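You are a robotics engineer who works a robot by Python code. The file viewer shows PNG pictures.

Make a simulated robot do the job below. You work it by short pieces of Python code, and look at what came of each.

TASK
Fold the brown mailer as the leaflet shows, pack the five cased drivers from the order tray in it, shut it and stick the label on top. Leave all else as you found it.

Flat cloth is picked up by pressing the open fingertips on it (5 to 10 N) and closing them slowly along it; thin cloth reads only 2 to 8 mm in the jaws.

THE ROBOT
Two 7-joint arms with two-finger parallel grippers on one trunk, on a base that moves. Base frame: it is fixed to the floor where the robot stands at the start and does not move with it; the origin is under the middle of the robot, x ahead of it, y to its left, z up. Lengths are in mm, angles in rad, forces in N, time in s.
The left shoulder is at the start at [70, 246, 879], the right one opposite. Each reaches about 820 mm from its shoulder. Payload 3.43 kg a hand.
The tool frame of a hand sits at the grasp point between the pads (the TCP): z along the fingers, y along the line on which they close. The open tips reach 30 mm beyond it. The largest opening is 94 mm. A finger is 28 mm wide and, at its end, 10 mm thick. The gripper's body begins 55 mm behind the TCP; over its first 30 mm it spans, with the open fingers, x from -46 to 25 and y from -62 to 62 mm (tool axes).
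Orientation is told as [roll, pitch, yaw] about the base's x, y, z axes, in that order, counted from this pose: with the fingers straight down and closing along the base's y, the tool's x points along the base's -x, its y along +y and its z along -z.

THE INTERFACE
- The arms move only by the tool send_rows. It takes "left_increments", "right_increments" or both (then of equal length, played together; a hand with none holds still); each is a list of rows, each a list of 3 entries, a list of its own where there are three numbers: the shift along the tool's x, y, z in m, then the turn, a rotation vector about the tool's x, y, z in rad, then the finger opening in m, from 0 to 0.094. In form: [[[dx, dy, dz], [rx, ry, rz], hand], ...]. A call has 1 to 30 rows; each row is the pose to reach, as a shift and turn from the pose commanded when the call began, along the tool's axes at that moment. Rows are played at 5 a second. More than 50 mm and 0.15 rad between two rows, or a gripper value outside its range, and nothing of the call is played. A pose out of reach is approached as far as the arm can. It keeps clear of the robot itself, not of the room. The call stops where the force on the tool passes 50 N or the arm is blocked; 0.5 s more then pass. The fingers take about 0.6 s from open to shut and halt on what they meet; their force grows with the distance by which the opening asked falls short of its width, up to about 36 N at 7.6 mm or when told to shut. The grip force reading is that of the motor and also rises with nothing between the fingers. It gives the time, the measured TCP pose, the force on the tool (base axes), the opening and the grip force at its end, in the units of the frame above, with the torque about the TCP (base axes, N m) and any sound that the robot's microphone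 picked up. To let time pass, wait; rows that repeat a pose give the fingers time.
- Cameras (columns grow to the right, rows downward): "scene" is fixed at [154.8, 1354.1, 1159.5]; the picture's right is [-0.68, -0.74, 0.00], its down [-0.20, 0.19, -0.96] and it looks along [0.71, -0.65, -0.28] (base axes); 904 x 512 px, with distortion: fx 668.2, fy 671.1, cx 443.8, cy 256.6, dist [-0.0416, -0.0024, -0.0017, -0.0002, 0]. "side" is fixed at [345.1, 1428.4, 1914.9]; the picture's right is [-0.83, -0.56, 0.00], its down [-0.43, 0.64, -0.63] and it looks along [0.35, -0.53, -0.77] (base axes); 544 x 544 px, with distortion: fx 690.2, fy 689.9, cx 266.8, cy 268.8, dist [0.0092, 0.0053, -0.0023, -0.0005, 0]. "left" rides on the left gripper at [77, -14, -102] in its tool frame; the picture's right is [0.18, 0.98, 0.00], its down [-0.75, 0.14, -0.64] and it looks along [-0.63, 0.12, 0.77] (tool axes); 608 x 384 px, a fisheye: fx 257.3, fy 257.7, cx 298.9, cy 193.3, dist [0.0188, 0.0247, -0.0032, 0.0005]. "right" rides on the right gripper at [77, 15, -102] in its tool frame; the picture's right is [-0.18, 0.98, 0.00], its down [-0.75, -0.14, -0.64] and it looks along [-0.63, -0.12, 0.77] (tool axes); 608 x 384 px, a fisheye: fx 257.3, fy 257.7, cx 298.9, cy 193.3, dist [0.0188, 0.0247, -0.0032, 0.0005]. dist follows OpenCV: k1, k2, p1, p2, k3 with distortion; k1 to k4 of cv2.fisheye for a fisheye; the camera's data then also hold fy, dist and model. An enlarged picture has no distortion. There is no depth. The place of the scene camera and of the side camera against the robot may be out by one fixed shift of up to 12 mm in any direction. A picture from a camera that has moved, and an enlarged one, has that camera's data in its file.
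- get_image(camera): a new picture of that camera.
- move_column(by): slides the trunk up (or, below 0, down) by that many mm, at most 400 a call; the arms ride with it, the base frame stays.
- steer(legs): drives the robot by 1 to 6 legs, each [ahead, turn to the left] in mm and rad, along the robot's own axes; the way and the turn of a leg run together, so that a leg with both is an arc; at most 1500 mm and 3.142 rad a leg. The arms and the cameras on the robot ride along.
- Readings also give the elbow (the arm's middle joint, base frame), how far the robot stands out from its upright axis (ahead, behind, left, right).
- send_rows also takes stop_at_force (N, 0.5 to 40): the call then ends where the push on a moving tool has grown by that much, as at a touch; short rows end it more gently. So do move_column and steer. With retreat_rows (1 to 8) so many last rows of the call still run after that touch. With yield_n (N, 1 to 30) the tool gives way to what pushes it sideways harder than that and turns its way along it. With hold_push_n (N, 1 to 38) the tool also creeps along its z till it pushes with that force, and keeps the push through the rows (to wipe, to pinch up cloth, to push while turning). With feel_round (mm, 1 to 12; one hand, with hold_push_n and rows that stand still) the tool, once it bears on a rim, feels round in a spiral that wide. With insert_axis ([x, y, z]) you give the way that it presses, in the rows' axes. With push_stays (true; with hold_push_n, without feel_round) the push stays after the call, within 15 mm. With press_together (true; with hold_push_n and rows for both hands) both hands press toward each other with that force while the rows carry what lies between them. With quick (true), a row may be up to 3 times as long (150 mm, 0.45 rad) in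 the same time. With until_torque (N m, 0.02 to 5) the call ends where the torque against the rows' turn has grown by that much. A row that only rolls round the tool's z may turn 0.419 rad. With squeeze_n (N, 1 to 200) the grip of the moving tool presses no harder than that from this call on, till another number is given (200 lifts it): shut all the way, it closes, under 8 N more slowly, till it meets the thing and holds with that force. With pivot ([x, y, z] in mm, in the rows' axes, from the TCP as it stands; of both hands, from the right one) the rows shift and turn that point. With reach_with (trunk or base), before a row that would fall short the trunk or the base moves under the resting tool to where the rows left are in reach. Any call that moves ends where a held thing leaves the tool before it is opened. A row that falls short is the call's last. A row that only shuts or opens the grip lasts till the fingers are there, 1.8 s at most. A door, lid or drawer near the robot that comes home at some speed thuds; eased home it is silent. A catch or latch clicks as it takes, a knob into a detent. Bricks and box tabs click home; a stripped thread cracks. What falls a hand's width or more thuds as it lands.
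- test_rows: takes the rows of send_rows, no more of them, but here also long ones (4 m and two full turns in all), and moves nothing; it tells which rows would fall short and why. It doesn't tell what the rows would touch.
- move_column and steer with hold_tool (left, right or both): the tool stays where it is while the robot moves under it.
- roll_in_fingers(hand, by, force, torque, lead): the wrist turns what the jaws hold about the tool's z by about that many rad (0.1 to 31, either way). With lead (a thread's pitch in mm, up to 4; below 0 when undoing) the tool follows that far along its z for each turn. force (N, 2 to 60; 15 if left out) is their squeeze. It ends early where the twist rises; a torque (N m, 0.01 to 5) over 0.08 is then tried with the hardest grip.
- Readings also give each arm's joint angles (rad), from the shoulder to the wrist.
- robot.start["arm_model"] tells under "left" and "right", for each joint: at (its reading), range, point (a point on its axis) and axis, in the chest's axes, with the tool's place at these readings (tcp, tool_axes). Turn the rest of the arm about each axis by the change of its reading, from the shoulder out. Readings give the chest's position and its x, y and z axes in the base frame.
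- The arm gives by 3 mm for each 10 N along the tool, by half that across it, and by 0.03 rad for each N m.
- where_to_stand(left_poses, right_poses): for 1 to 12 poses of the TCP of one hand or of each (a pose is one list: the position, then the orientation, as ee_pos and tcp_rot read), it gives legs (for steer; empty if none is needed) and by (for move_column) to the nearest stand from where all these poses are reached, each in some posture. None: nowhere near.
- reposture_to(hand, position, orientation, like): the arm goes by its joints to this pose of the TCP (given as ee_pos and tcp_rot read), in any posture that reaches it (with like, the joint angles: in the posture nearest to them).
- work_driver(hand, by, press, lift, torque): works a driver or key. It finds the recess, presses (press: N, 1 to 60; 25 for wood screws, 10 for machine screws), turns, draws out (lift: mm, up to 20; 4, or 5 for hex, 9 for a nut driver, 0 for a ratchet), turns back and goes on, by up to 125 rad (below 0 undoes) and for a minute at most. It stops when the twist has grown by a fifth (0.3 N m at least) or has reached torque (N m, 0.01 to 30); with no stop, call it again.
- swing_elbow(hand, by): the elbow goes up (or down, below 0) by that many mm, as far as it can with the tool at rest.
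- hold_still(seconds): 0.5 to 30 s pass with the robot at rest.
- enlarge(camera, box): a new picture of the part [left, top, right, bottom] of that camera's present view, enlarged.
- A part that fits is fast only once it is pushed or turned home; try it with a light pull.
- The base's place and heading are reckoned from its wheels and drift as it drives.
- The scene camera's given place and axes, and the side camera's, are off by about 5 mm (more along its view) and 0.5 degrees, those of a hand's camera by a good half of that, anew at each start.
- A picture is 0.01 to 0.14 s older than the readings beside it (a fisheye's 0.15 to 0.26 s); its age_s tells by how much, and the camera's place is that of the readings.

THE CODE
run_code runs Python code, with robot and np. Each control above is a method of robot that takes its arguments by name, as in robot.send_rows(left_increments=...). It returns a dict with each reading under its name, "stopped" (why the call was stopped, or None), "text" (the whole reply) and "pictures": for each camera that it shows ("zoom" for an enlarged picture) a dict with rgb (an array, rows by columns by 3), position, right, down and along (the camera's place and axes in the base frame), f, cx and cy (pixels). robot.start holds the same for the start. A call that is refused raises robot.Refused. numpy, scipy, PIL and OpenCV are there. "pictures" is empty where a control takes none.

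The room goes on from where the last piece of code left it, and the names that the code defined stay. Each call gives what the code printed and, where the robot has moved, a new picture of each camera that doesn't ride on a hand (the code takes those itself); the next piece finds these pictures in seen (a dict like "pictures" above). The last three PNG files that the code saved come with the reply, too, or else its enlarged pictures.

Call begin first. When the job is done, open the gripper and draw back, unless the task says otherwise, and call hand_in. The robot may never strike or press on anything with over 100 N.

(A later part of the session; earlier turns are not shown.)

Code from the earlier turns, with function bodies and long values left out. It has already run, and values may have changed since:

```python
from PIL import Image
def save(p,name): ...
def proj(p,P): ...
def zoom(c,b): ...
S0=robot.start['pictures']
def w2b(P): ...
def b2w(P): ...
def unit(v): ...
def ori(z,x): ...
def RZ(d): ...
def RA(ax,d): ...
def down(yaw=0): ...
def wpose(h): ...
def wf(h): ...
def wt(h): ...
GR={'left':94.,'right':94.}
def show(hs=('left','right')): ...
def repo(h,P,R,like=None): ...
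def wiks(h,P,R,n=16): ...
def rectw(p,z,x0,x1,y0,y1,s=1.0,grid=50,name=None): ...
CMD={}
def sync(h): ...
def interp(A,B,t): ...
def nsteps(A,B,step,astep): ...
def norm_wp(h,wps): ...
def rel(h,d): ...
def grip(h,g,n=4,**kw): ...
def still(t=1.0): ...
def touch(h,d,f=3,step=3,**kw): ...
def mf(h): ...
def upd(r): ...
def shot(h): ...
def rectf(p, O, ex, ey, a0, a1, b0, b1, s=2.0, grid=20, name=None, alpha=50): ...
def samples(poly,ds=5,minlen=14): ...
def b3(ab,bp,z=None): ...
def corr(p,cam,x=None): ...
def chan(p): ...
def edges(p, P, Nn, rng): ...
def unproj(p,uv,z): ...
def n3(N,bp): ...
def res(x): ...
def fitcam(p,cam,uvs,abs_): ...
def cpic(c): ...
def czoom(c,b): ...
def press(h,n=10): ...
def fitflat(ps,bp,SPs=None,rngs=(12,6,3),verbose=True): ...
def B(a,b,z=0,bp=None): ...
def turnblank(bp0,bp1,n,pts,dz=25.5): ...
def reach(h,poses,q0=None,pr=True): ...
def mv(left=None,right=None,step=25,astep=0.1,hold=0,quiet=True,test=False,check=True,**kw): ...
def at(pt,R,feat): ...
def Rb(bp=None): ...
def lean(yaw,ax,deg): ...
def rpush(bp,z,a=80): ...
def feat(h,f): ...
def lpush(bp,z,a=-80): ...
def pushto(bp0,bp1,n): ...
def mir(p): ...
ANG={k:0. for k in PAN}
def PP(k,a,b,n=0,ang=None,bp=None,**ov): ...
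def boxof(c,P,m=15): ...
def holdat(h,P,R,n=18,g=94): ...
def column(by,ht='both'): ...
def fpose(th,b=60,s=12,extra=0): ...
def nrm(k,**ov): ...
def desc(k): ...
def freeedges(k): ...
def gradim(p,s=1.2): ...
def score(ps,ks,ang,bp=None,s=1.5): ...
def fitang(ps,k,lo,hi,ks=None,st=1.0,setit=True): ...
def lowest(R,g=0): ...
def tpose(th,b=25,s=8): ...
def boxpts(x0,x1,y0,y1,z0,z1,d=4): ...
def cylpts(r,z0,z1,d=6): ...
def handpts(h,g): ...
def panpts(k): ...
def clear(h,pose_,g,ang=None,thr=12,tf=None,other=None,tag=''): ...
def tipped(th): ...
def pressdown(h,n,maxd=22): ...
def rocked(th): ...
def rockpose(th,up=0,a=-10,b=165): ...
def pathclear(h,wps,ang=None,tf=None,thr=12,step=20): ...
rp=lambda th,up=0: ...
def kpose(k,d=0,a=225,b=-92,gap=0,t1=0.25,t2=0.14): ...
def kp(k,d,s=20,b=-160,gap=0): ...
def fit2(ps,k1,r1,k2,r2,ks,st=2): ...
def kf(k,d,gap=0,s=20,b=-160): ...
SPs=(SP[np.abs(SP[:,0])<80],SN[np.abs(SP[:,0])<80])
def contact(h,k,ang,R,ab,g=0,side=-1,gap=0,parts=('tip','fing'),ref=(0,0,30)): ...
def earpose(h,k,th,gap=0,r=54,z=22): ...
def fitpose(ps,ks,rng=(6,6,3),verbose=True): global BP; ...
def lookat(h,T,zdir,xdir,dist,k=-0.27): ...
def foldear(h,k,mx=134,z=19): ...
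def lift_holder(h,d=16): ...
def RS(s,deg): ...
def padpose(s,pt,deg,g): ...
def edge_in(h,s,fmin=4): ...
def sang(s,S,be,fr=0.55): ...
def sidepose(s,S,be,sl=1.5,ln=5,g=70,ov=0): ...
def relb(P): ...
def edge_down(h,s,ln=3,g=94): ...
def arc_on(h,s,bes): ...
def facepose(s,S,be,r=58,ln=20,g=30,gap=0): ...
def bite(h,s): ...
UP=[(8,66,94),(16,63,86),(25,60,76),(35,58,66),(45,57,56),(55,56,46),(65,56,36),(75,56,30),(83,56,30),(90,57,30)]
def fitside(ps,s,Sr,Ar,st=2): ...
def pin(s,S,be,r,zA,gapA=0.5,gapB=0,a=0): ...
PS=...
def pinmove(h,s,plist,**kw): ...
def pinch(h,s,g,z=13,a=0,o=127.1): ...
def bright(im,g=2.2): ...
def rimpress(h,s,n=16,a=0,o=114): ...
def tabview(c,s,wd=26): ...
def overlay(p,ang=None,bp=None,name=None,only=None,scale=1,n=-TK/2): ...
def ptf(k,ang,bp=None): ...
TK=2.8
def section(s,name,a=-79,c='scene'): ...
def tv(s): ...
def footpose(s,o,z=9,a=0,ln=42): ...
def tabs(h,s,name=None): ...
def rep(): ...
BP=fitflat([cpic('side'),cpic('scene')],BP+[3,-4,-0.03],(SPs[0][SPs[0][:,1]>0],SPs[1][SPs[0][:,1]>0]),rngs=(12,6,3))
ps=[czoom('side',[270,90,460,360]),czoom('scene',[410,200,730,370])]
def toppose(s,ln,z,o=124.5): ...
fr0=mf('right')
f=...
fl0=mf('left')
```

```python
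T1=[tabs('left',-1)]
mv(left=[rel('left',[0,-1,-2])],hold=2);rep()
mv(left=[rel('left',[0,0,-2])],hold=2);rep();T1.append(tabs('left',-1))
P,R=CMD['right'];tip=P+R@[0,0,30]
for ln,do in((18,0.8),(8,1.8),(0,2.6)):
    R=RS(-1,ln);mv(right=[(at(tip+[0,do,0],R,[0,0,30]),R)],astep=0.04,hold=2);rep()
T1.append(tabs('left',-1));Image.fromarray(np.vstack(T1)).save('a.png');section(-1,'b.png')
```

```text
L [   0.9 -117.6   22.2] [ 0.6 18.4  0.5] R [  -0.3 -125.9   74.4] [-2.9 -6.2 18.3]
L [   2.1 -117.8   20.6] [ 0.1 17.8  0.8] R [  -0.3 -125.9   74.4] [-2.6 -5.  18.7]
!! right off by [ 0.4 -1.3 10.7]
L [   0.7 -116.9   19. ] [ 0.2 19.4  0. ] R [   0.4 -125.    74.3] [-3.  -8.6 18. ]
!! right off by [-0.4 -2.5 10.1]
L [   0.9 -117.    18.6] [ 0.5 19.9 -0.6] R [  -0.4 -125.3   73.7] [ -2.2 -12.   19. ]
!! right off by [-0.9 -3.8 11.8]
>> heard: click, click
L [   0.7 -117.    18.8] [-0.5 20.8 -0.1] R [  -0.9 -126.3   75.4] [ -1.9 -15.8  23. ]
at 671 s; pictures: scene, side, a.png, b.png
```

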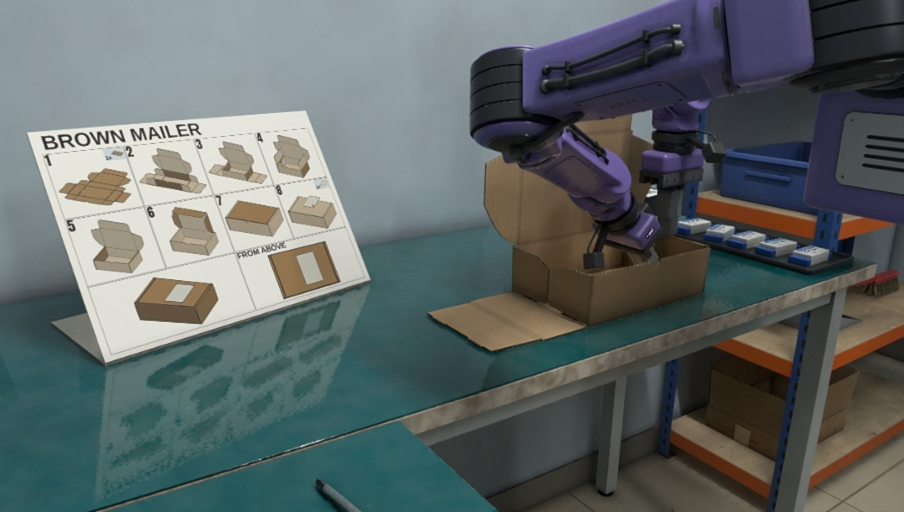

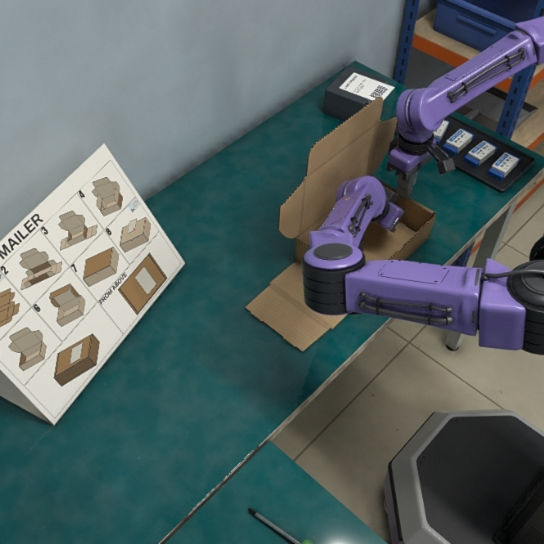

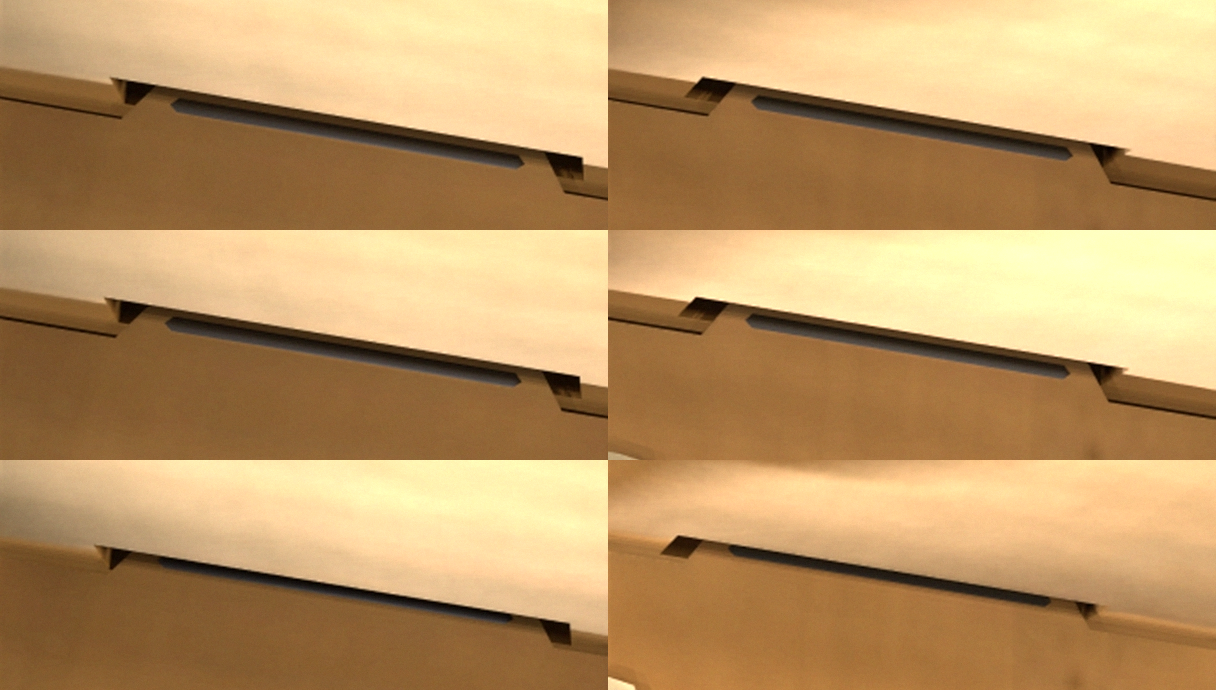

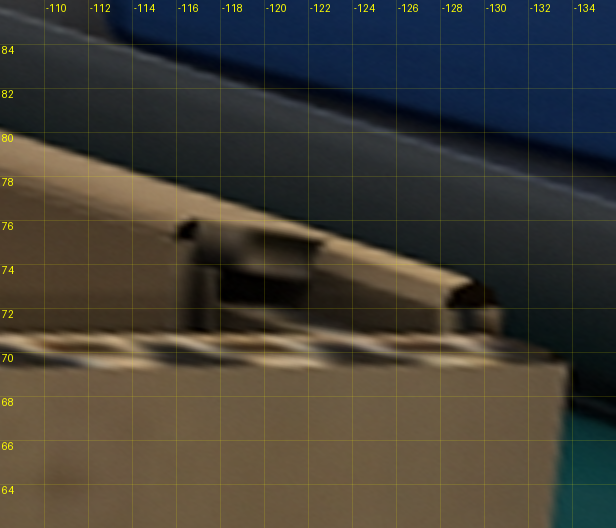

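```python
P,R=CMD['right'];tip=P+R@[0,0,30]
mv(left=[rel('left',[0,3.5,-1.5])],right=[rel('right',[0,-2.5,0])],hold=2);rep()
P,R=CMD['right'];tip=P+R@[0,0,30];T1=[]
R=RS(-1,-7);mv(right=[(at(tip+[0,0,-1.5],R,[0,0,30]),R)],astep=0.04,hold=2);rep();T1.append(tabs('left',-1))
mv(right=[rel('right',[0,0,-2.5])],left=[rel('left',[0,0,-1.5])],hold=2);rep()
still(6);T1.append(tabs('left',-1));Image.fromarray(np.vstack(T1)).save('a.png');section(-1,'b.png')
```

```text
!! right off by [-0.9 -1.6 11.8]
L [   1.1 -118.    18.5] [ 0.1 14.6  0.5] R [  -0.9 -126.3   75.4] [ -3.1 -10.3  21.2]
!! right off by [ 0.8 -0.4 13.2]
L [   0.9 -118.    18.4] [-0.2 13.4 -0.3] R [   0.9 -125.1   75.4] [-2.8 -9.7 23.9]
!! right off by [ 0.8 -0.4 15.6]
L [   0.9 -117.2   17.9] [ 0.4 13.8 -0.2] R [   0.9 -125.1   75.3] [-3.5 -9.2 28.5]
at 680 s; pictures: scene, side, a.png, b.png
```

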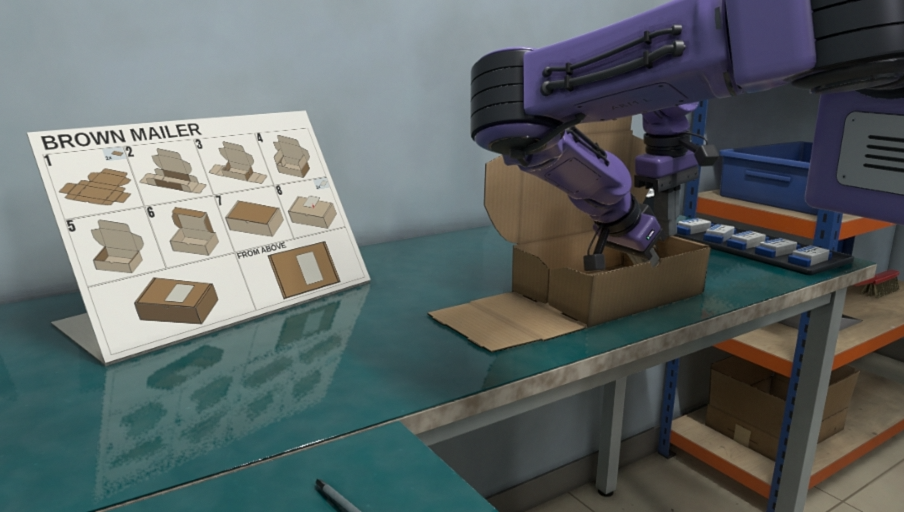

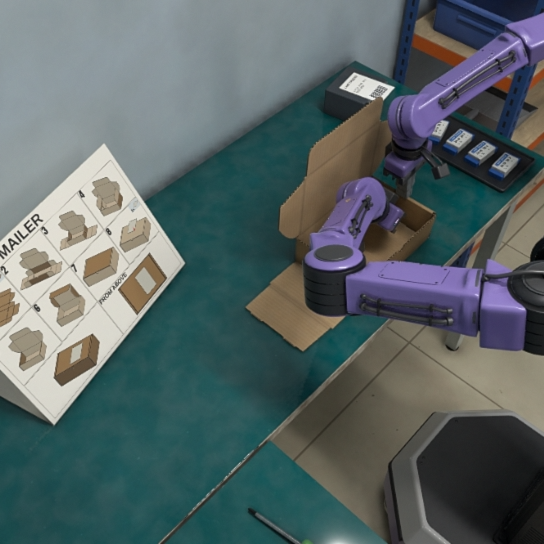

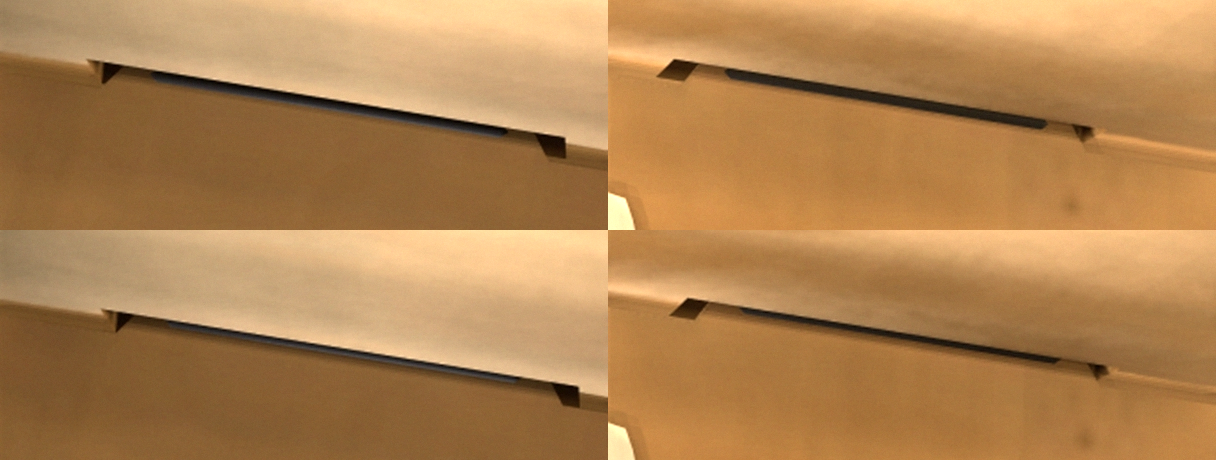

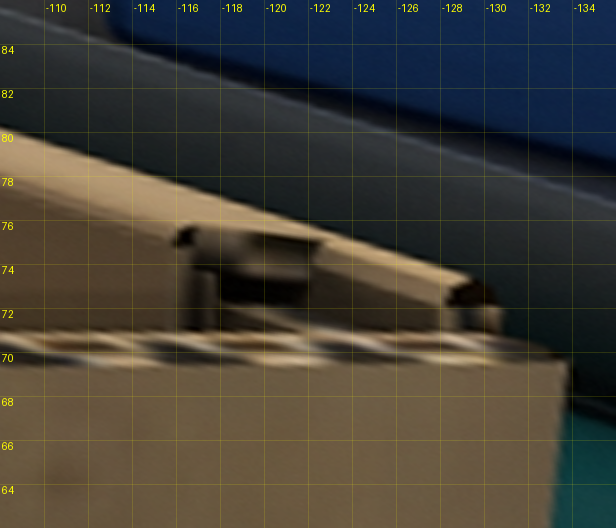

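```python
mv(left=[rel('left',[0,12,0])],right=[rel('right',[0,-2,0])],step=3,hold=3);rep();T1=[tabs('left',-1)]
mv(right=[rel('right',[0,0,25])],step=4,hold=2);sync('right');T1.append(tabs('left',-1))
mv(right=[toppose(-1,-5,80,118.5)],step=5,hold=2)
for i in range(12):
    mv(right=[rel('right',[0,0,-2])],hold=2);f=mf('right')-fr0
    if f[2]>26:break
rep();still(5);T1.append(tabs('left',-1))
mv(right=[rel('right',[0,0,30])],step=4,hold=2);sync('right');still(2);T1.append(tabs('left',-1))
Image.fromarray(np.vstack(T1)).save('a.png');section(-1,'b.png')
```

```text
!! right off by [ 1.   1.2 15.5]
L [  -0.  -110.9   18.3] [0.  0.4 0.2] R [   1.  -125.2   75.1] [-2.7 -1.4 26.7]
!! right off by [-0.7  0.7 11.2]
!! right off by [-0.7  0.8 12.9]
L [   0.9 -112.    17.7] [1.9 0.3 2.6] R [  -0.5 -117.7   72.9] [-1.6 -1.5 27.8]
at 702 s; pictures: scene, side, a.png, b.png
```

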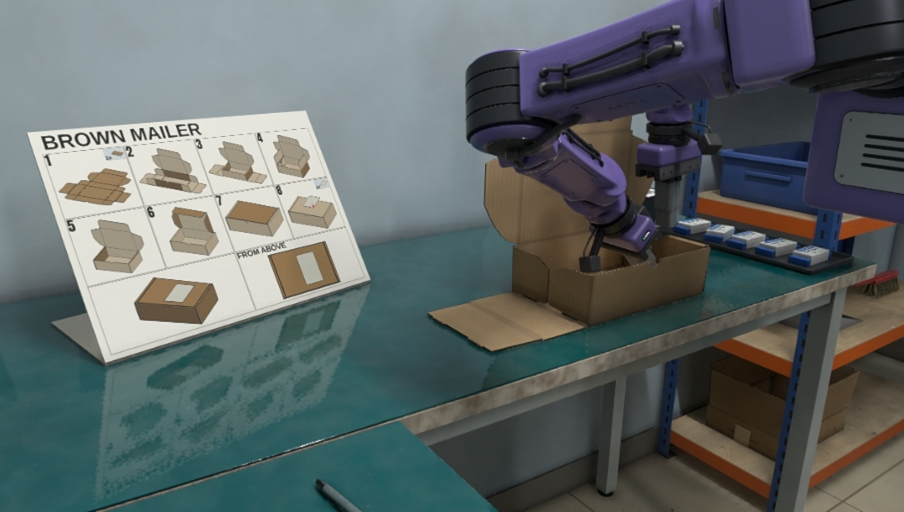

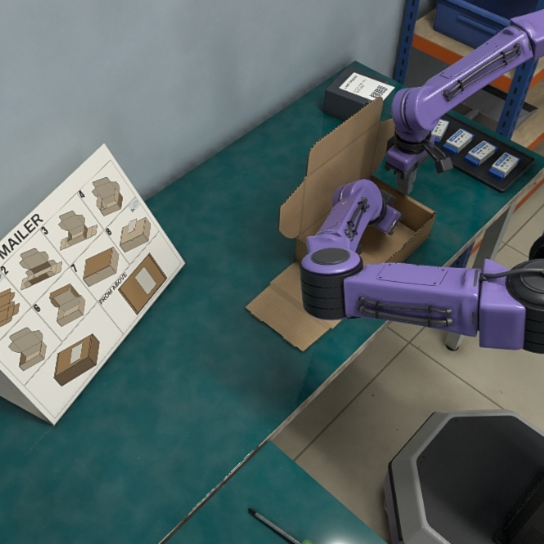

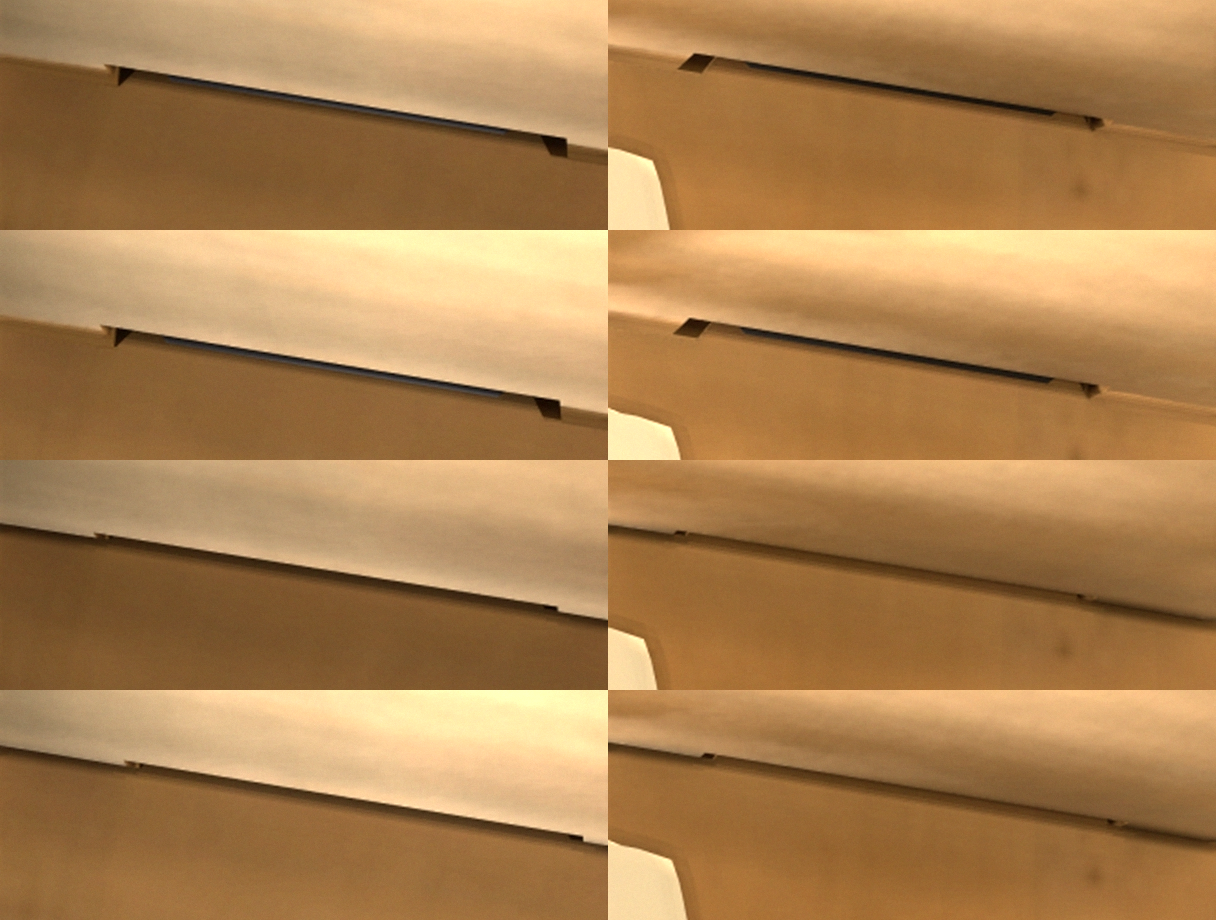

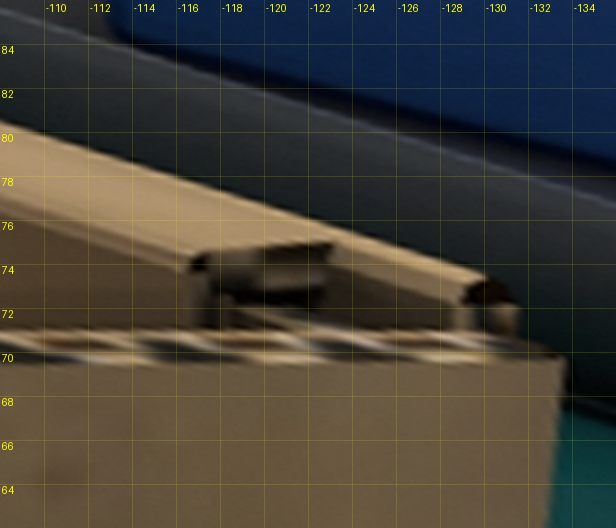

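```python
ANG.update({'SR':90,'MR':92,'IR':88})
mv(right=[(B(-10,-200,160),RS(-1,0))])
mv(left=[footpose(-1,80,20),footpose(-1,55,85),(B(-5,90,170),Rb()@down(-90)),(B(-10,220,160),Rb()@down(-45)),(B(0,290,120),Rb()@down(0),94)],astep=0.13)
ps=[czoom('side',[270,90,460,360]),czoom('scene',[410,200,730,370]),cpic('left')]
BP=fitflat([cpic('side'),cpic('scene'),ps[2]],BP,(SPs[0][SPs[0][:,1]>0],SPs[1][SPs[0][:,1]>0]),rngs=(6,3))
fitpose(ps[:2],['SL','IL','SR','F','FL','KL'])
W=[(B(-15,-150,160),Rb()@down(45),94),(B(-5,-50,150),Rb()@down(90)),B(0,-50,42),B(22,-50,36),B(22,-50,32)]
pathclear('right',W,thr=6);mv(right=W[:3],astep=0.14);mv(right=W[3:],step=6);pressdown('right',24)
ps=[cpic('left'),czoom('scene',[410,200,730,370]),czoom('scene',[450,70,720,250])]
fitang(ps[:2],'F',84,95,['F','FL'],0.5);fit2(ps[1:],'K',(84,94),'D',(84,100),['KL','DL','DR','T'],1);fitang(ps[:2],'FL',80,100);fitang(ps[:2],'KL',80,100)
overlay(ps[0],name='a.png',scale=1.6,n=TK/2)
```

```text
blank [476.5  37.9] 0.45 n 84 med 1.0
pose [477.8  37.1   0.2] 292.4
 seg 3 tip-K 1, fing-K 0, fing-D 0, body-D -0, wrist-D 1, wrist-T -1
 seg 4 tip-table 6, tip-base 2, tip-K 1, fing-K 0, fing-D 0, body-D -0, wrist-D 1, wrist-T -0
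pathclear done
!! right off by [-0.5 -1.  11.6]
pressed right 14.6 [-1.3 -3.7 22.5]
F = 91.0 score 64.1 median 54.4
K 89.0 D 2.0
FL = 90.0 score 36.1 median 28.0
KL = 93.0 score 40.7 median 26.0
at 719 s; pictures: scene, side, a.png
```

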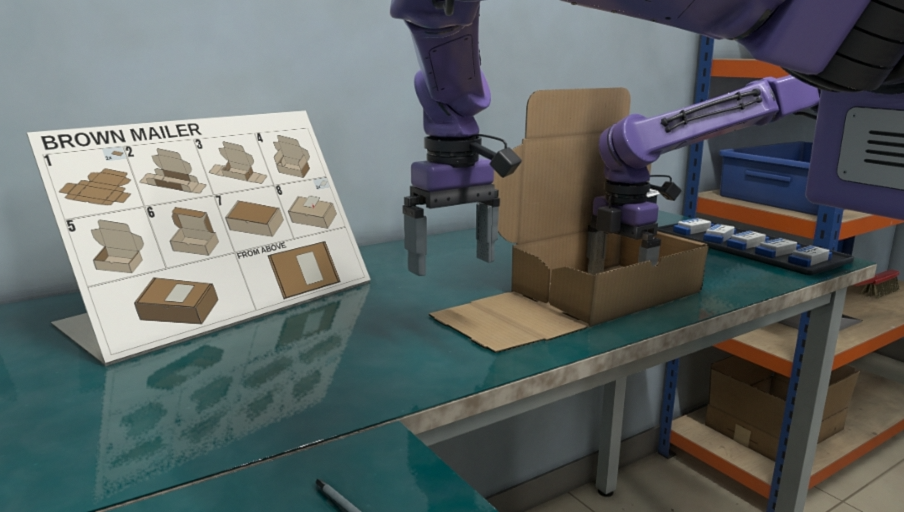

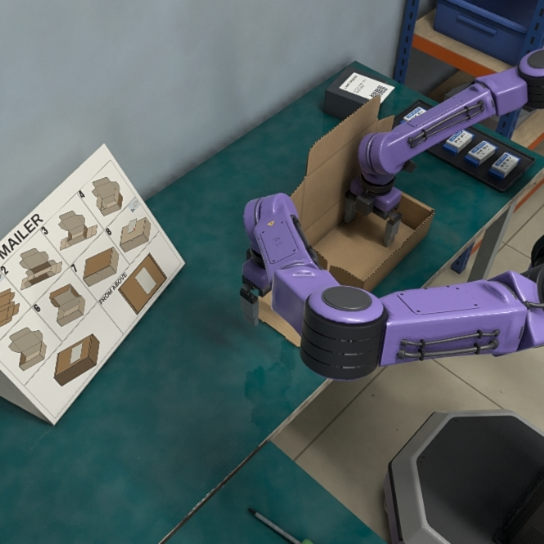

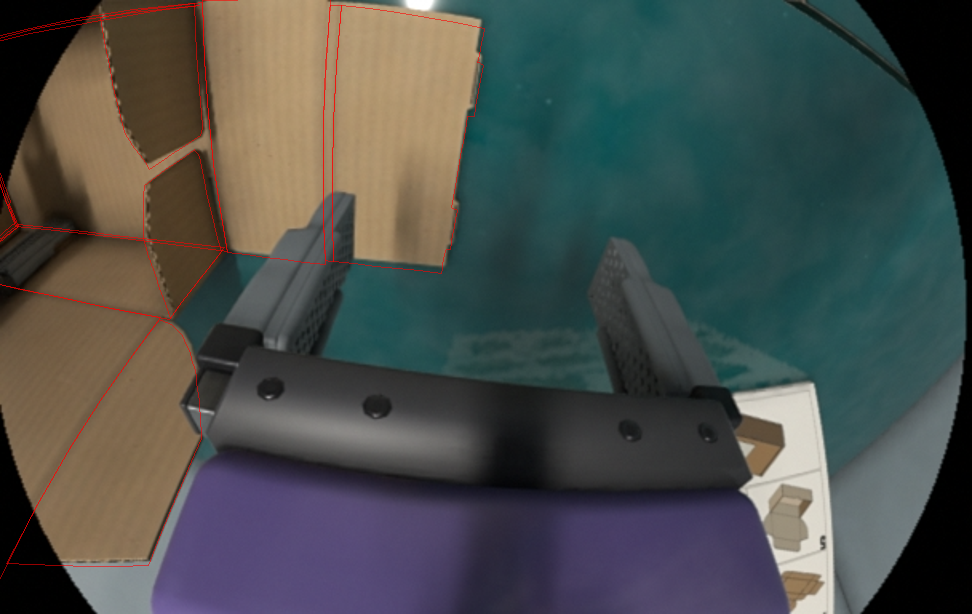

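```python
BP=fitflat([cpic('side'),cpic('scene'),cpic('left')],BP,(SPs[0][SPs[0][:,1]>0],SPs[1][SPs[0][:,1]>0]),rngs=(4,3))
f0=edge_down('left',1)
ax=(CMD['left'][1].T@(-Rb()[:,1])).tolist()
r=mv(left=[rel('left',[0,0,12])],step=1.5,hold=1,hold_push_n=9,insert_axis=ax)
p_=relb(feat('left',[0,47,30]));print(p_.round(1),(wf('left')-f0).round(1))
if p_[1]>274 and (wf('left')-f0)[1]>5: arc_on('left',1,[(12,16,20,25,30),(36,42,48,54,60)])
save(czoom('scene',[400,220,620,370]),'b.png')
```

```text
blank [478.7  35.8] 0.97 n 71 med 0.88
down [ -3.1 280.8  -0.8] [-2.3 -0.4  2.9]
in [ -1.6 270.4  -0.7] [-0.2  2.8  2.6]
[ -2.  251.2   9.6] [-0.5  0.4  0.1]
at 736 s; pictures: scene, side, b.png
```

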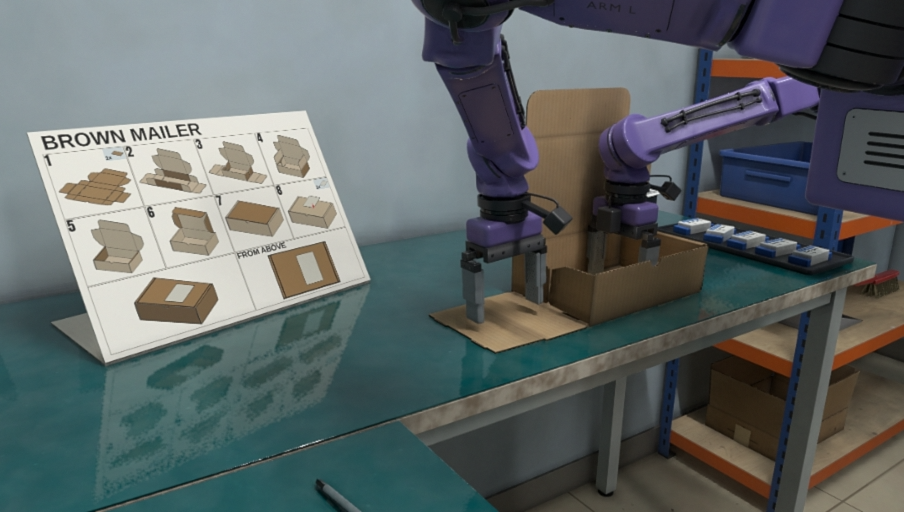

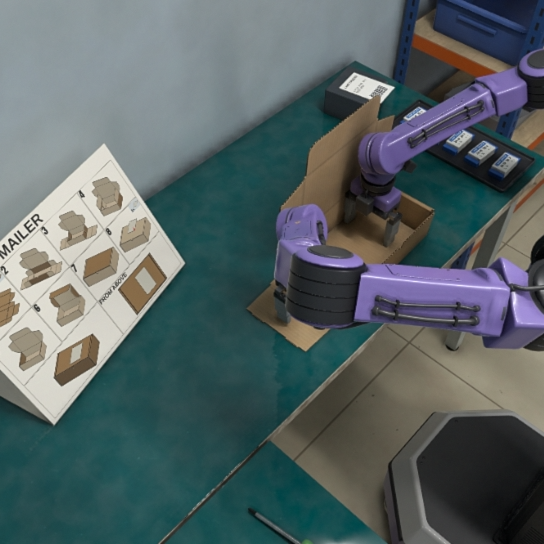

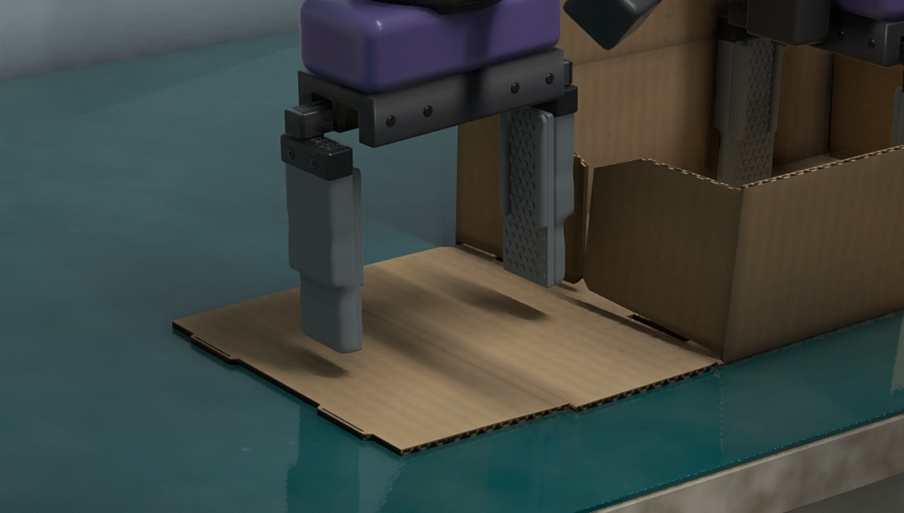

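```python
BP=np.array([477.3,37.4,np.radians(0.2)])
def edge_down(h,s,ln=3,g=94,o0=286):
    mv(**{h:[padpose(s,B(0,s*(o0+3),14),ln,g)]},hold=3);mv(**{h:[padpose(s,B(0,s*o0,1),ln,g)]},hold=3);f0=mf(h)
    for i in range(9):
        mv(**{h:[rel(h,[0,0,-0.9])]},hold=2)
        if (mf(h)-f0)[2]>2.0:break
    p_=relb(feat(h,[0,s*g/2,30]));print('down',p_.round(1),(mf(h)-f0).round(1))
    assert p_[2]<-1.9
    for i in range(14):
        mv(**{h:[rel(h,-s*Rb()[:,1]*1.0)]},hold=2)
        if s*(mf(h)-f0)[1]>5.5:break
    p_=relb(feat(h,[0,s*g/2,30]));print('in',p_.round(1),(mf(h)-f0).round(1))
    assert abs(p_[1])>276 and s*(mf(h)-f0)[1]>5
    return f0
f0=edge_down('left',1)
r=mv(left=[rel('left',[0,0,12])],step=1.5,hold=1,hold_push_n=9,insert_axis=(CMD['left'][1].T@(-Rb()[:,1])).tolist())
p_=relb(feat('left',[0,47,30]));print(p_.round(1),(wf('left')-f0).round(1))
if p_[1]>274 and (wf('left')-f0)[1]>5: arc_on('left',1,[(12,16,20,25,30),(36,42,48,54,60)])
save(czoom('scene',[400,220,620,370]),'b.png')
```

```text
down [  1.3 285.5  -1.9] [-0.4 -1.8  2.4]
in [  0.6 280.1  -3.7] [-1.9  6.1  5.9]
[  0.7 278.3   6.4] [-0.2  8.8  0.8]
30 [  1.5 269.4  36.2] [0.4 4.8 2.4]
60 [  0.8 237.7  63. ] [-0.   0.4  1.2]
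at 758 s; pictures: scene, side, b.png
```

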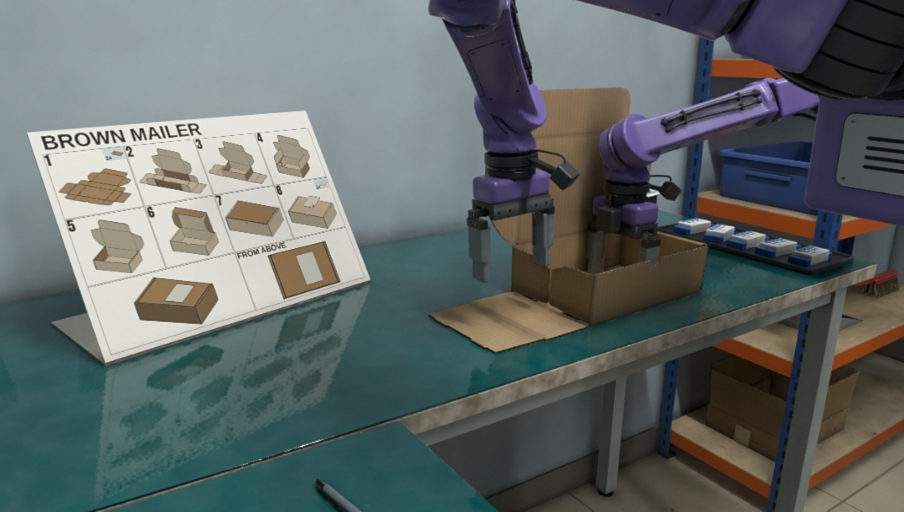

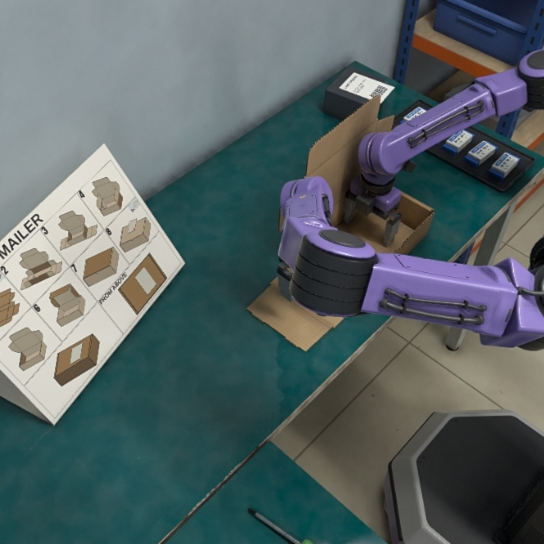

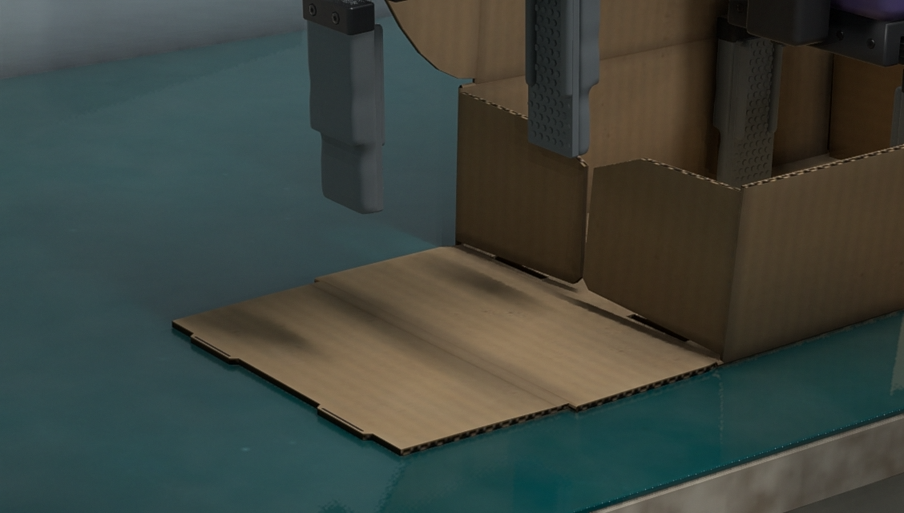

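```python
def arc_on2(h,s,bes,ex=1.5):
    g=GR[h];f=np.array([0,s*g/2,30.]);p0=relb(feat(h,f));C0=CMD[h][0]+CMD[h][1]@f
    for seg in bes:
        W=[]
        for be in seg:
            tgt=np.array([p0[0],s*(203.5+76*np.cos(np.radians(be))-0.8-ex*min(1,be/25)),-3+76*np.sin(np.radians(be))])
            R=RS(s,np.interp(be,[8,20,40],[3,10,22]));W.append((at(C0+Rb()@(tgt-p0),R,f),R))
        mv(**{h:W},step=3.5,hold=0,check=False);F=wf(h)-f0;print(seg[-1],relb(feat(h,f)).round(1),F.round(1))
mv(left=[rel('left',[0,40,10])])
f0=edge_down('left',1)
r=mv(left=[rel('left',[0,0,13])],step=2,hold=0,hold_push_n=9,insert_axis=(CMD['left'][1].T@(-Rb()[:,1])).tolist())
p_=relb(feat('left',[0,47,30]));print(p_.round(1),(wf('left')-f0).round(1))
if p_[1]>274 and (wf('left')-f0)[1]>5: arc_on2('left',1,[(12,16,20,25,30,36,42,48,54,60)])
save(czoom('scene',[400,220,620,370]),'b.png')
```

```text
down [  1.2 281.7  -2.4] [-0.1  0.4  2.2]
in [ -0.  280.   -3.7] [-0.1  6.3  5.6]
[  0.6 278.    7.6] [1.6 7.9 1.1]
60 [  1.  237.9  63.5] [-0.2  1.4  0.5]
at 778 s; pictures: scene, side, b.png
```

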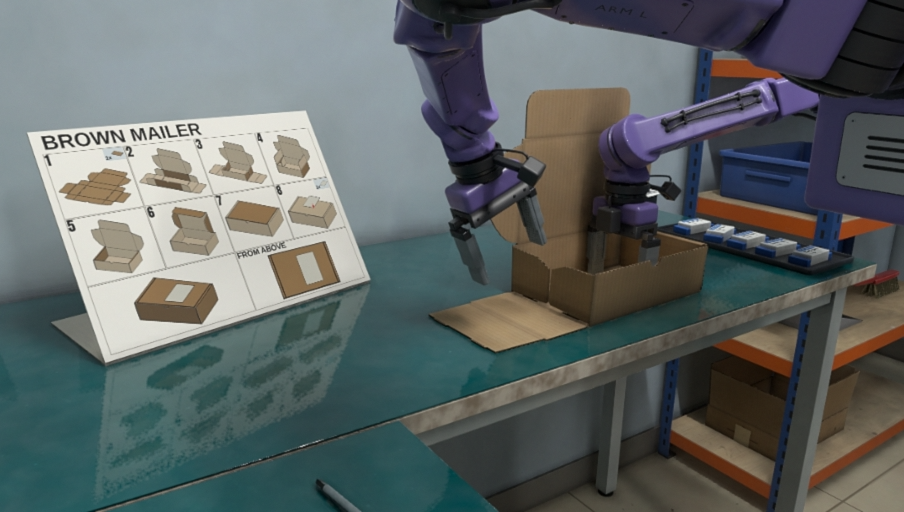

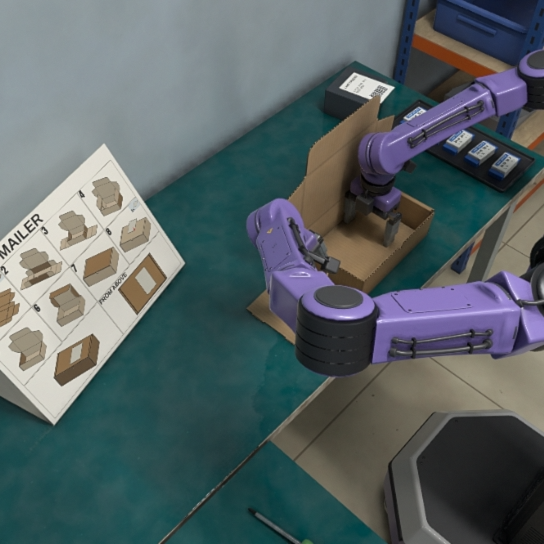

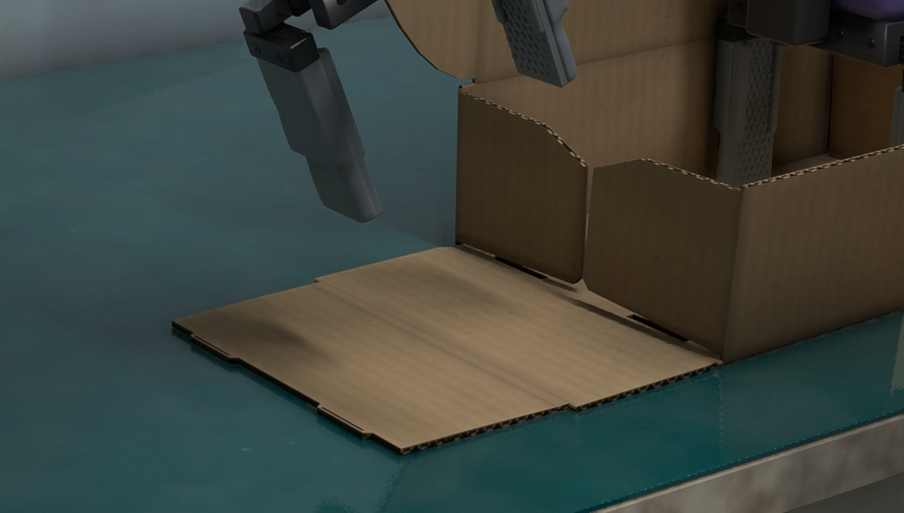

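```python
mv(left=[padpose(1,B(0,300,30),3,94)])
def cu(h='left',s=1):
    P=feat(h,[0,s*GR[h]/2,30]);uv=proj(corr(S0['scene'],'scene'),w2b(P))[0]
    return bright(zoom('scene',[uv[0]-26,uv[1]-12,uv[0]+34,uv[1]+22])['rgb'],1.5)[60:460,100:850]
f0=edge_down('left',1);I_=[cu()]
r=mv(left=[rel('left',[0,0,12])],step=1.5,hold=1,hold_push_n=10,insert_axis=(CMD['left'][1].T@(-Rb()[:,1])).tolist())
p_=relb(feat('left',[0,47,30]));print(p_.round(1),(wf('left')-f0).round(1));I_.append(cu())
Image.fromarray(np.vstack(I_)).save('a.png');save(zoom('left',[330,110,450,200]),'b.png')
```

```text
down [ -1.  282.   -2.8] [1.1 0.3 2.2]
in [ -2.  278.1  -3.9] [-1.4  5.8  3. ]
[ -1.6 278.6   8.1] [-0.8  8.1  0.6]
at 791 s; pictures: scene, side, a.png, b.png
```

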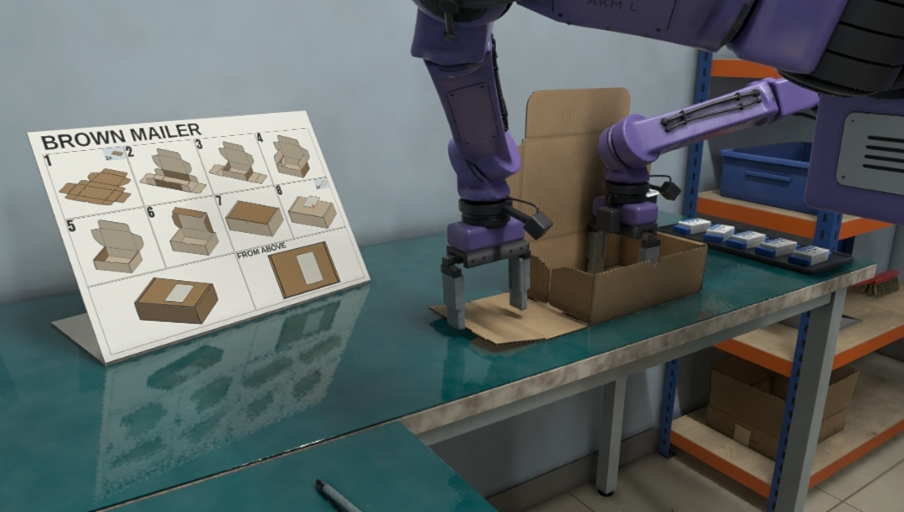

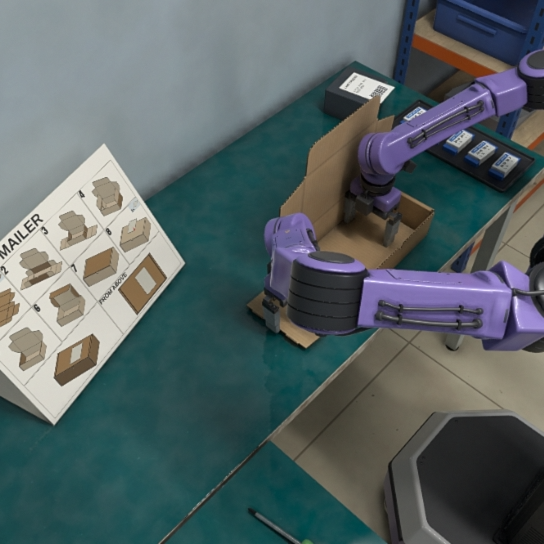

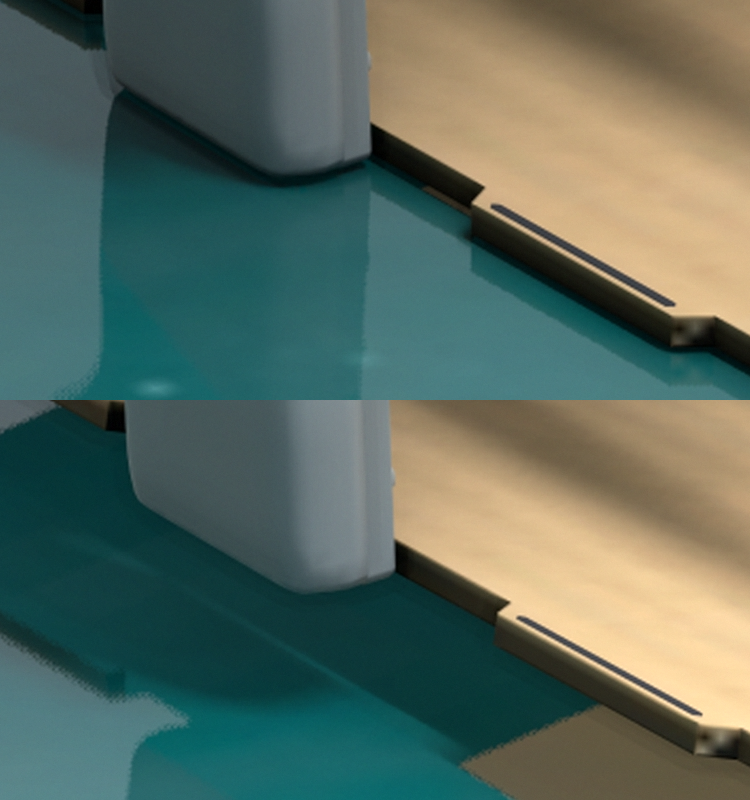

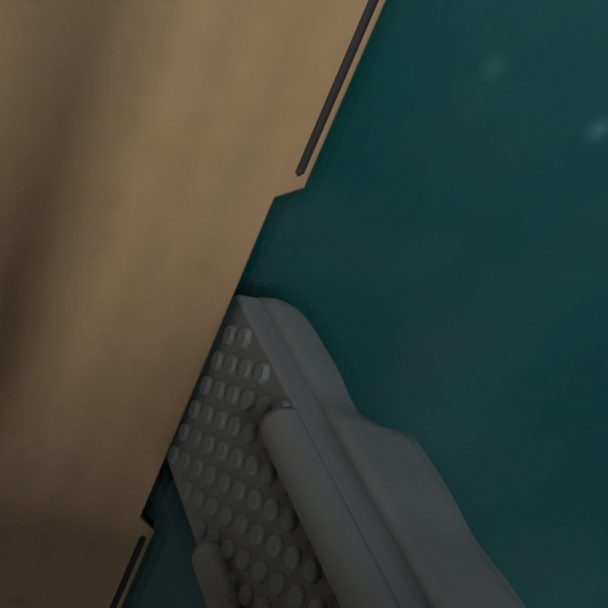

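```python
g=94;fe=np.array([0,47,30.]);pS=relb(feat('left',fe));CS=CMD['left'][0]+CMD['left'][1]@fe
def arcstep(be,ex,ln=3,dz=0):
    tgt=np.array([pS[0],(203.5+76*np.cos(np.radians(be))-0.8-ex),-3+76*np.sin(np.radians(be))+dz]);R=RS(1,ln)
    mv(left=[(at(CS+Rb()@(tgt-pS),R,fe),R)],step=2,hold=2,check=False);F=mf('left')-f0;print(be,relb(feat('left',fe)).round(1),F.round(1));return F
I_=[]
for be,ex in((12,0.5),(16,1),(20,1.5),(25,2),(30,2.5),(35,3)):
    F=arcstep(be,ex);I_.append(cu()[::2,::2])
    if F[1]<2:break
while len(I_)%2:I_.append(I_[-1]*0)
Image.fromarray(np.vstack([np.hstack(I_[i:i+2]) for i in range(0,len(I_),2)])).save('a.png')
```

```text
12 [ -1.2 277.9  12.9] [-2.5 10.7  2. ]
16 [ -1.6 276.   18.2] [-0.2 13.6  3.5]
20 [ -1.7 274.7  24. ] [-1.3 12.7  4. ]
25 [ -0.5 270.5  31. ] [-2.7 13.4  5.2]
30 [ -2.  268.1  38.3] [-1.4 12.2  6. ]
35 [ -1.  262.8  44.9] [-1.6 12.3  7.7]
at 798 s; pictures: scene, side, a.png
```

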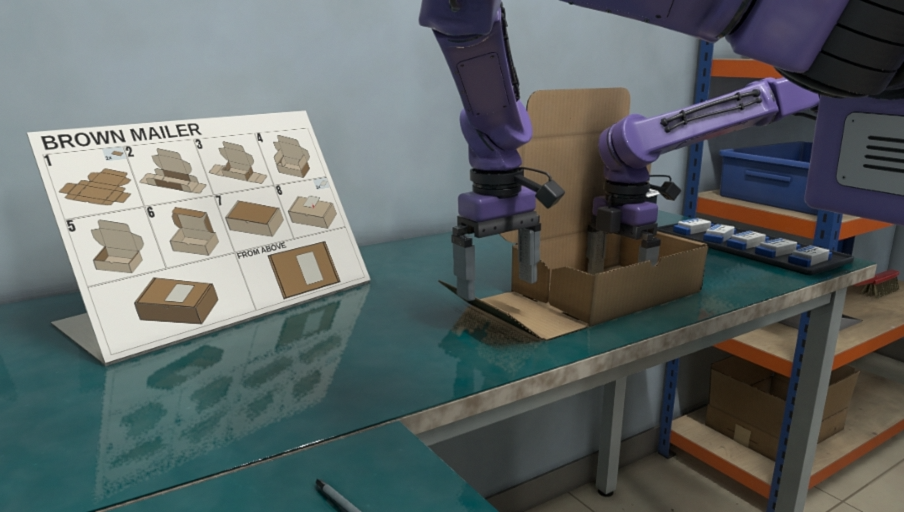

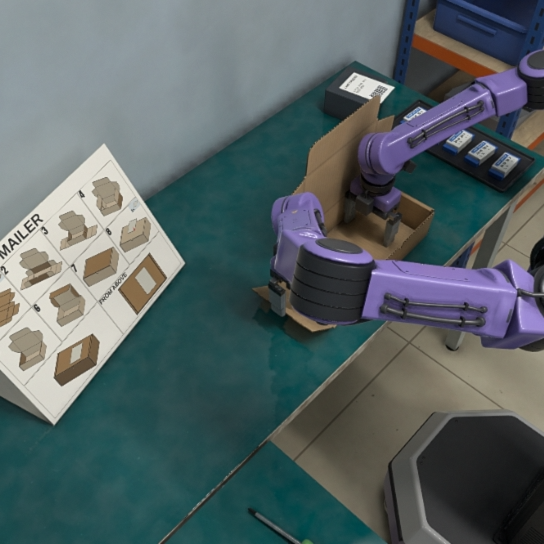

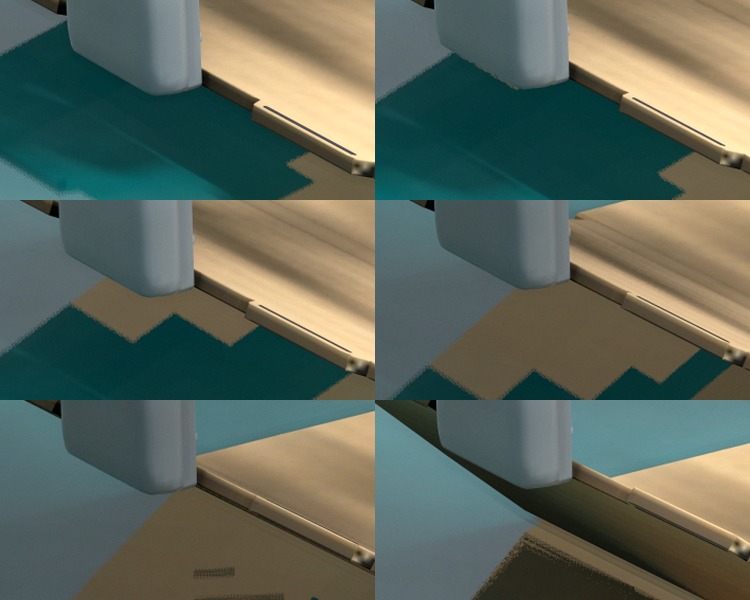

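```python
import inspect
print(UP,PS)
print(ANG)
show()
```

```text
[(8, 66, 94), (16, 63, 86), (25, 60, 76), (35, 58, 66), (45, 57, 56), (55, 56, 46), (65, 56, 36), (75, 56, 30), (83, 56, 30), (90, 57, 30)] [(68, 86, 55, 66), (78, 87, 55, 64), (86, 90, 55, 60), (90, 98, 55, 53), (90, 110, 55, 44), (90, 120, 56, 38), (90, 130, 57, 33), (90, 140, 58, 27), (90, 150, 60, 22), (90, 158, 61, 18), (90, 165, 62, 15)]
{'base': 0.0, 'F': 91.0, 'K': 89.0, 'D': 2.0, 'T': 0.0, 'FL': 90.0, 'KL': 93.0, 'SL': 0.0, 'ML': 0.0, 'IL': 0.0, 'DL': 0.0, 'FR': 88.0, 'KR': 90.0, 'SR': 90, 'MR': 92, 'IR': 88, 'DR': 0}
L P [475.5 254.5 880.5] z [ 0.   -0.04 -1.  ] x [-1. -0.  0.] F [-2.2 11.8  7.2] T [ 0.69 -0.06  0.18] w 94.1 q [ 2.01  0.83  0.68  1.85 -1.06 -1.11  1.11]
R P [499.7 -13.5 832.7] z [ 0.  0. -1.] x [ 0.01 -1.    0.  ] F [ 0.4 -4.9 22.4] T [-0.17  0.07  0.  ] w 93.6 q [ 1.36  0.27  1.38  1.38 -1.28 -1.53  0.02]
at 798 s; pictures: none, as the robot has not moved
```

```python
ims=[]
for be,ex in [(40,3.5),(45,4),(50,4)]:
    F=arcstep(be,ex);ims.append(cu())
    if np.hypot(F[1],F[2])<5 or np.hypot(F[1],F[2])>25: break
Image.fromarray(np.vstack(ims)).save('a.png')
```

```text
40 [ -1.  259.3  49.5] [-2.4 11.5  8.3]
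45 [ -0.7 252.9  54.7] [-1.1  8.7  8.1]
50 [ -0.4 247.2  58.6] [-0.4  7.1  7.6]
at 802 s; pictures: scene, side, a.png
```

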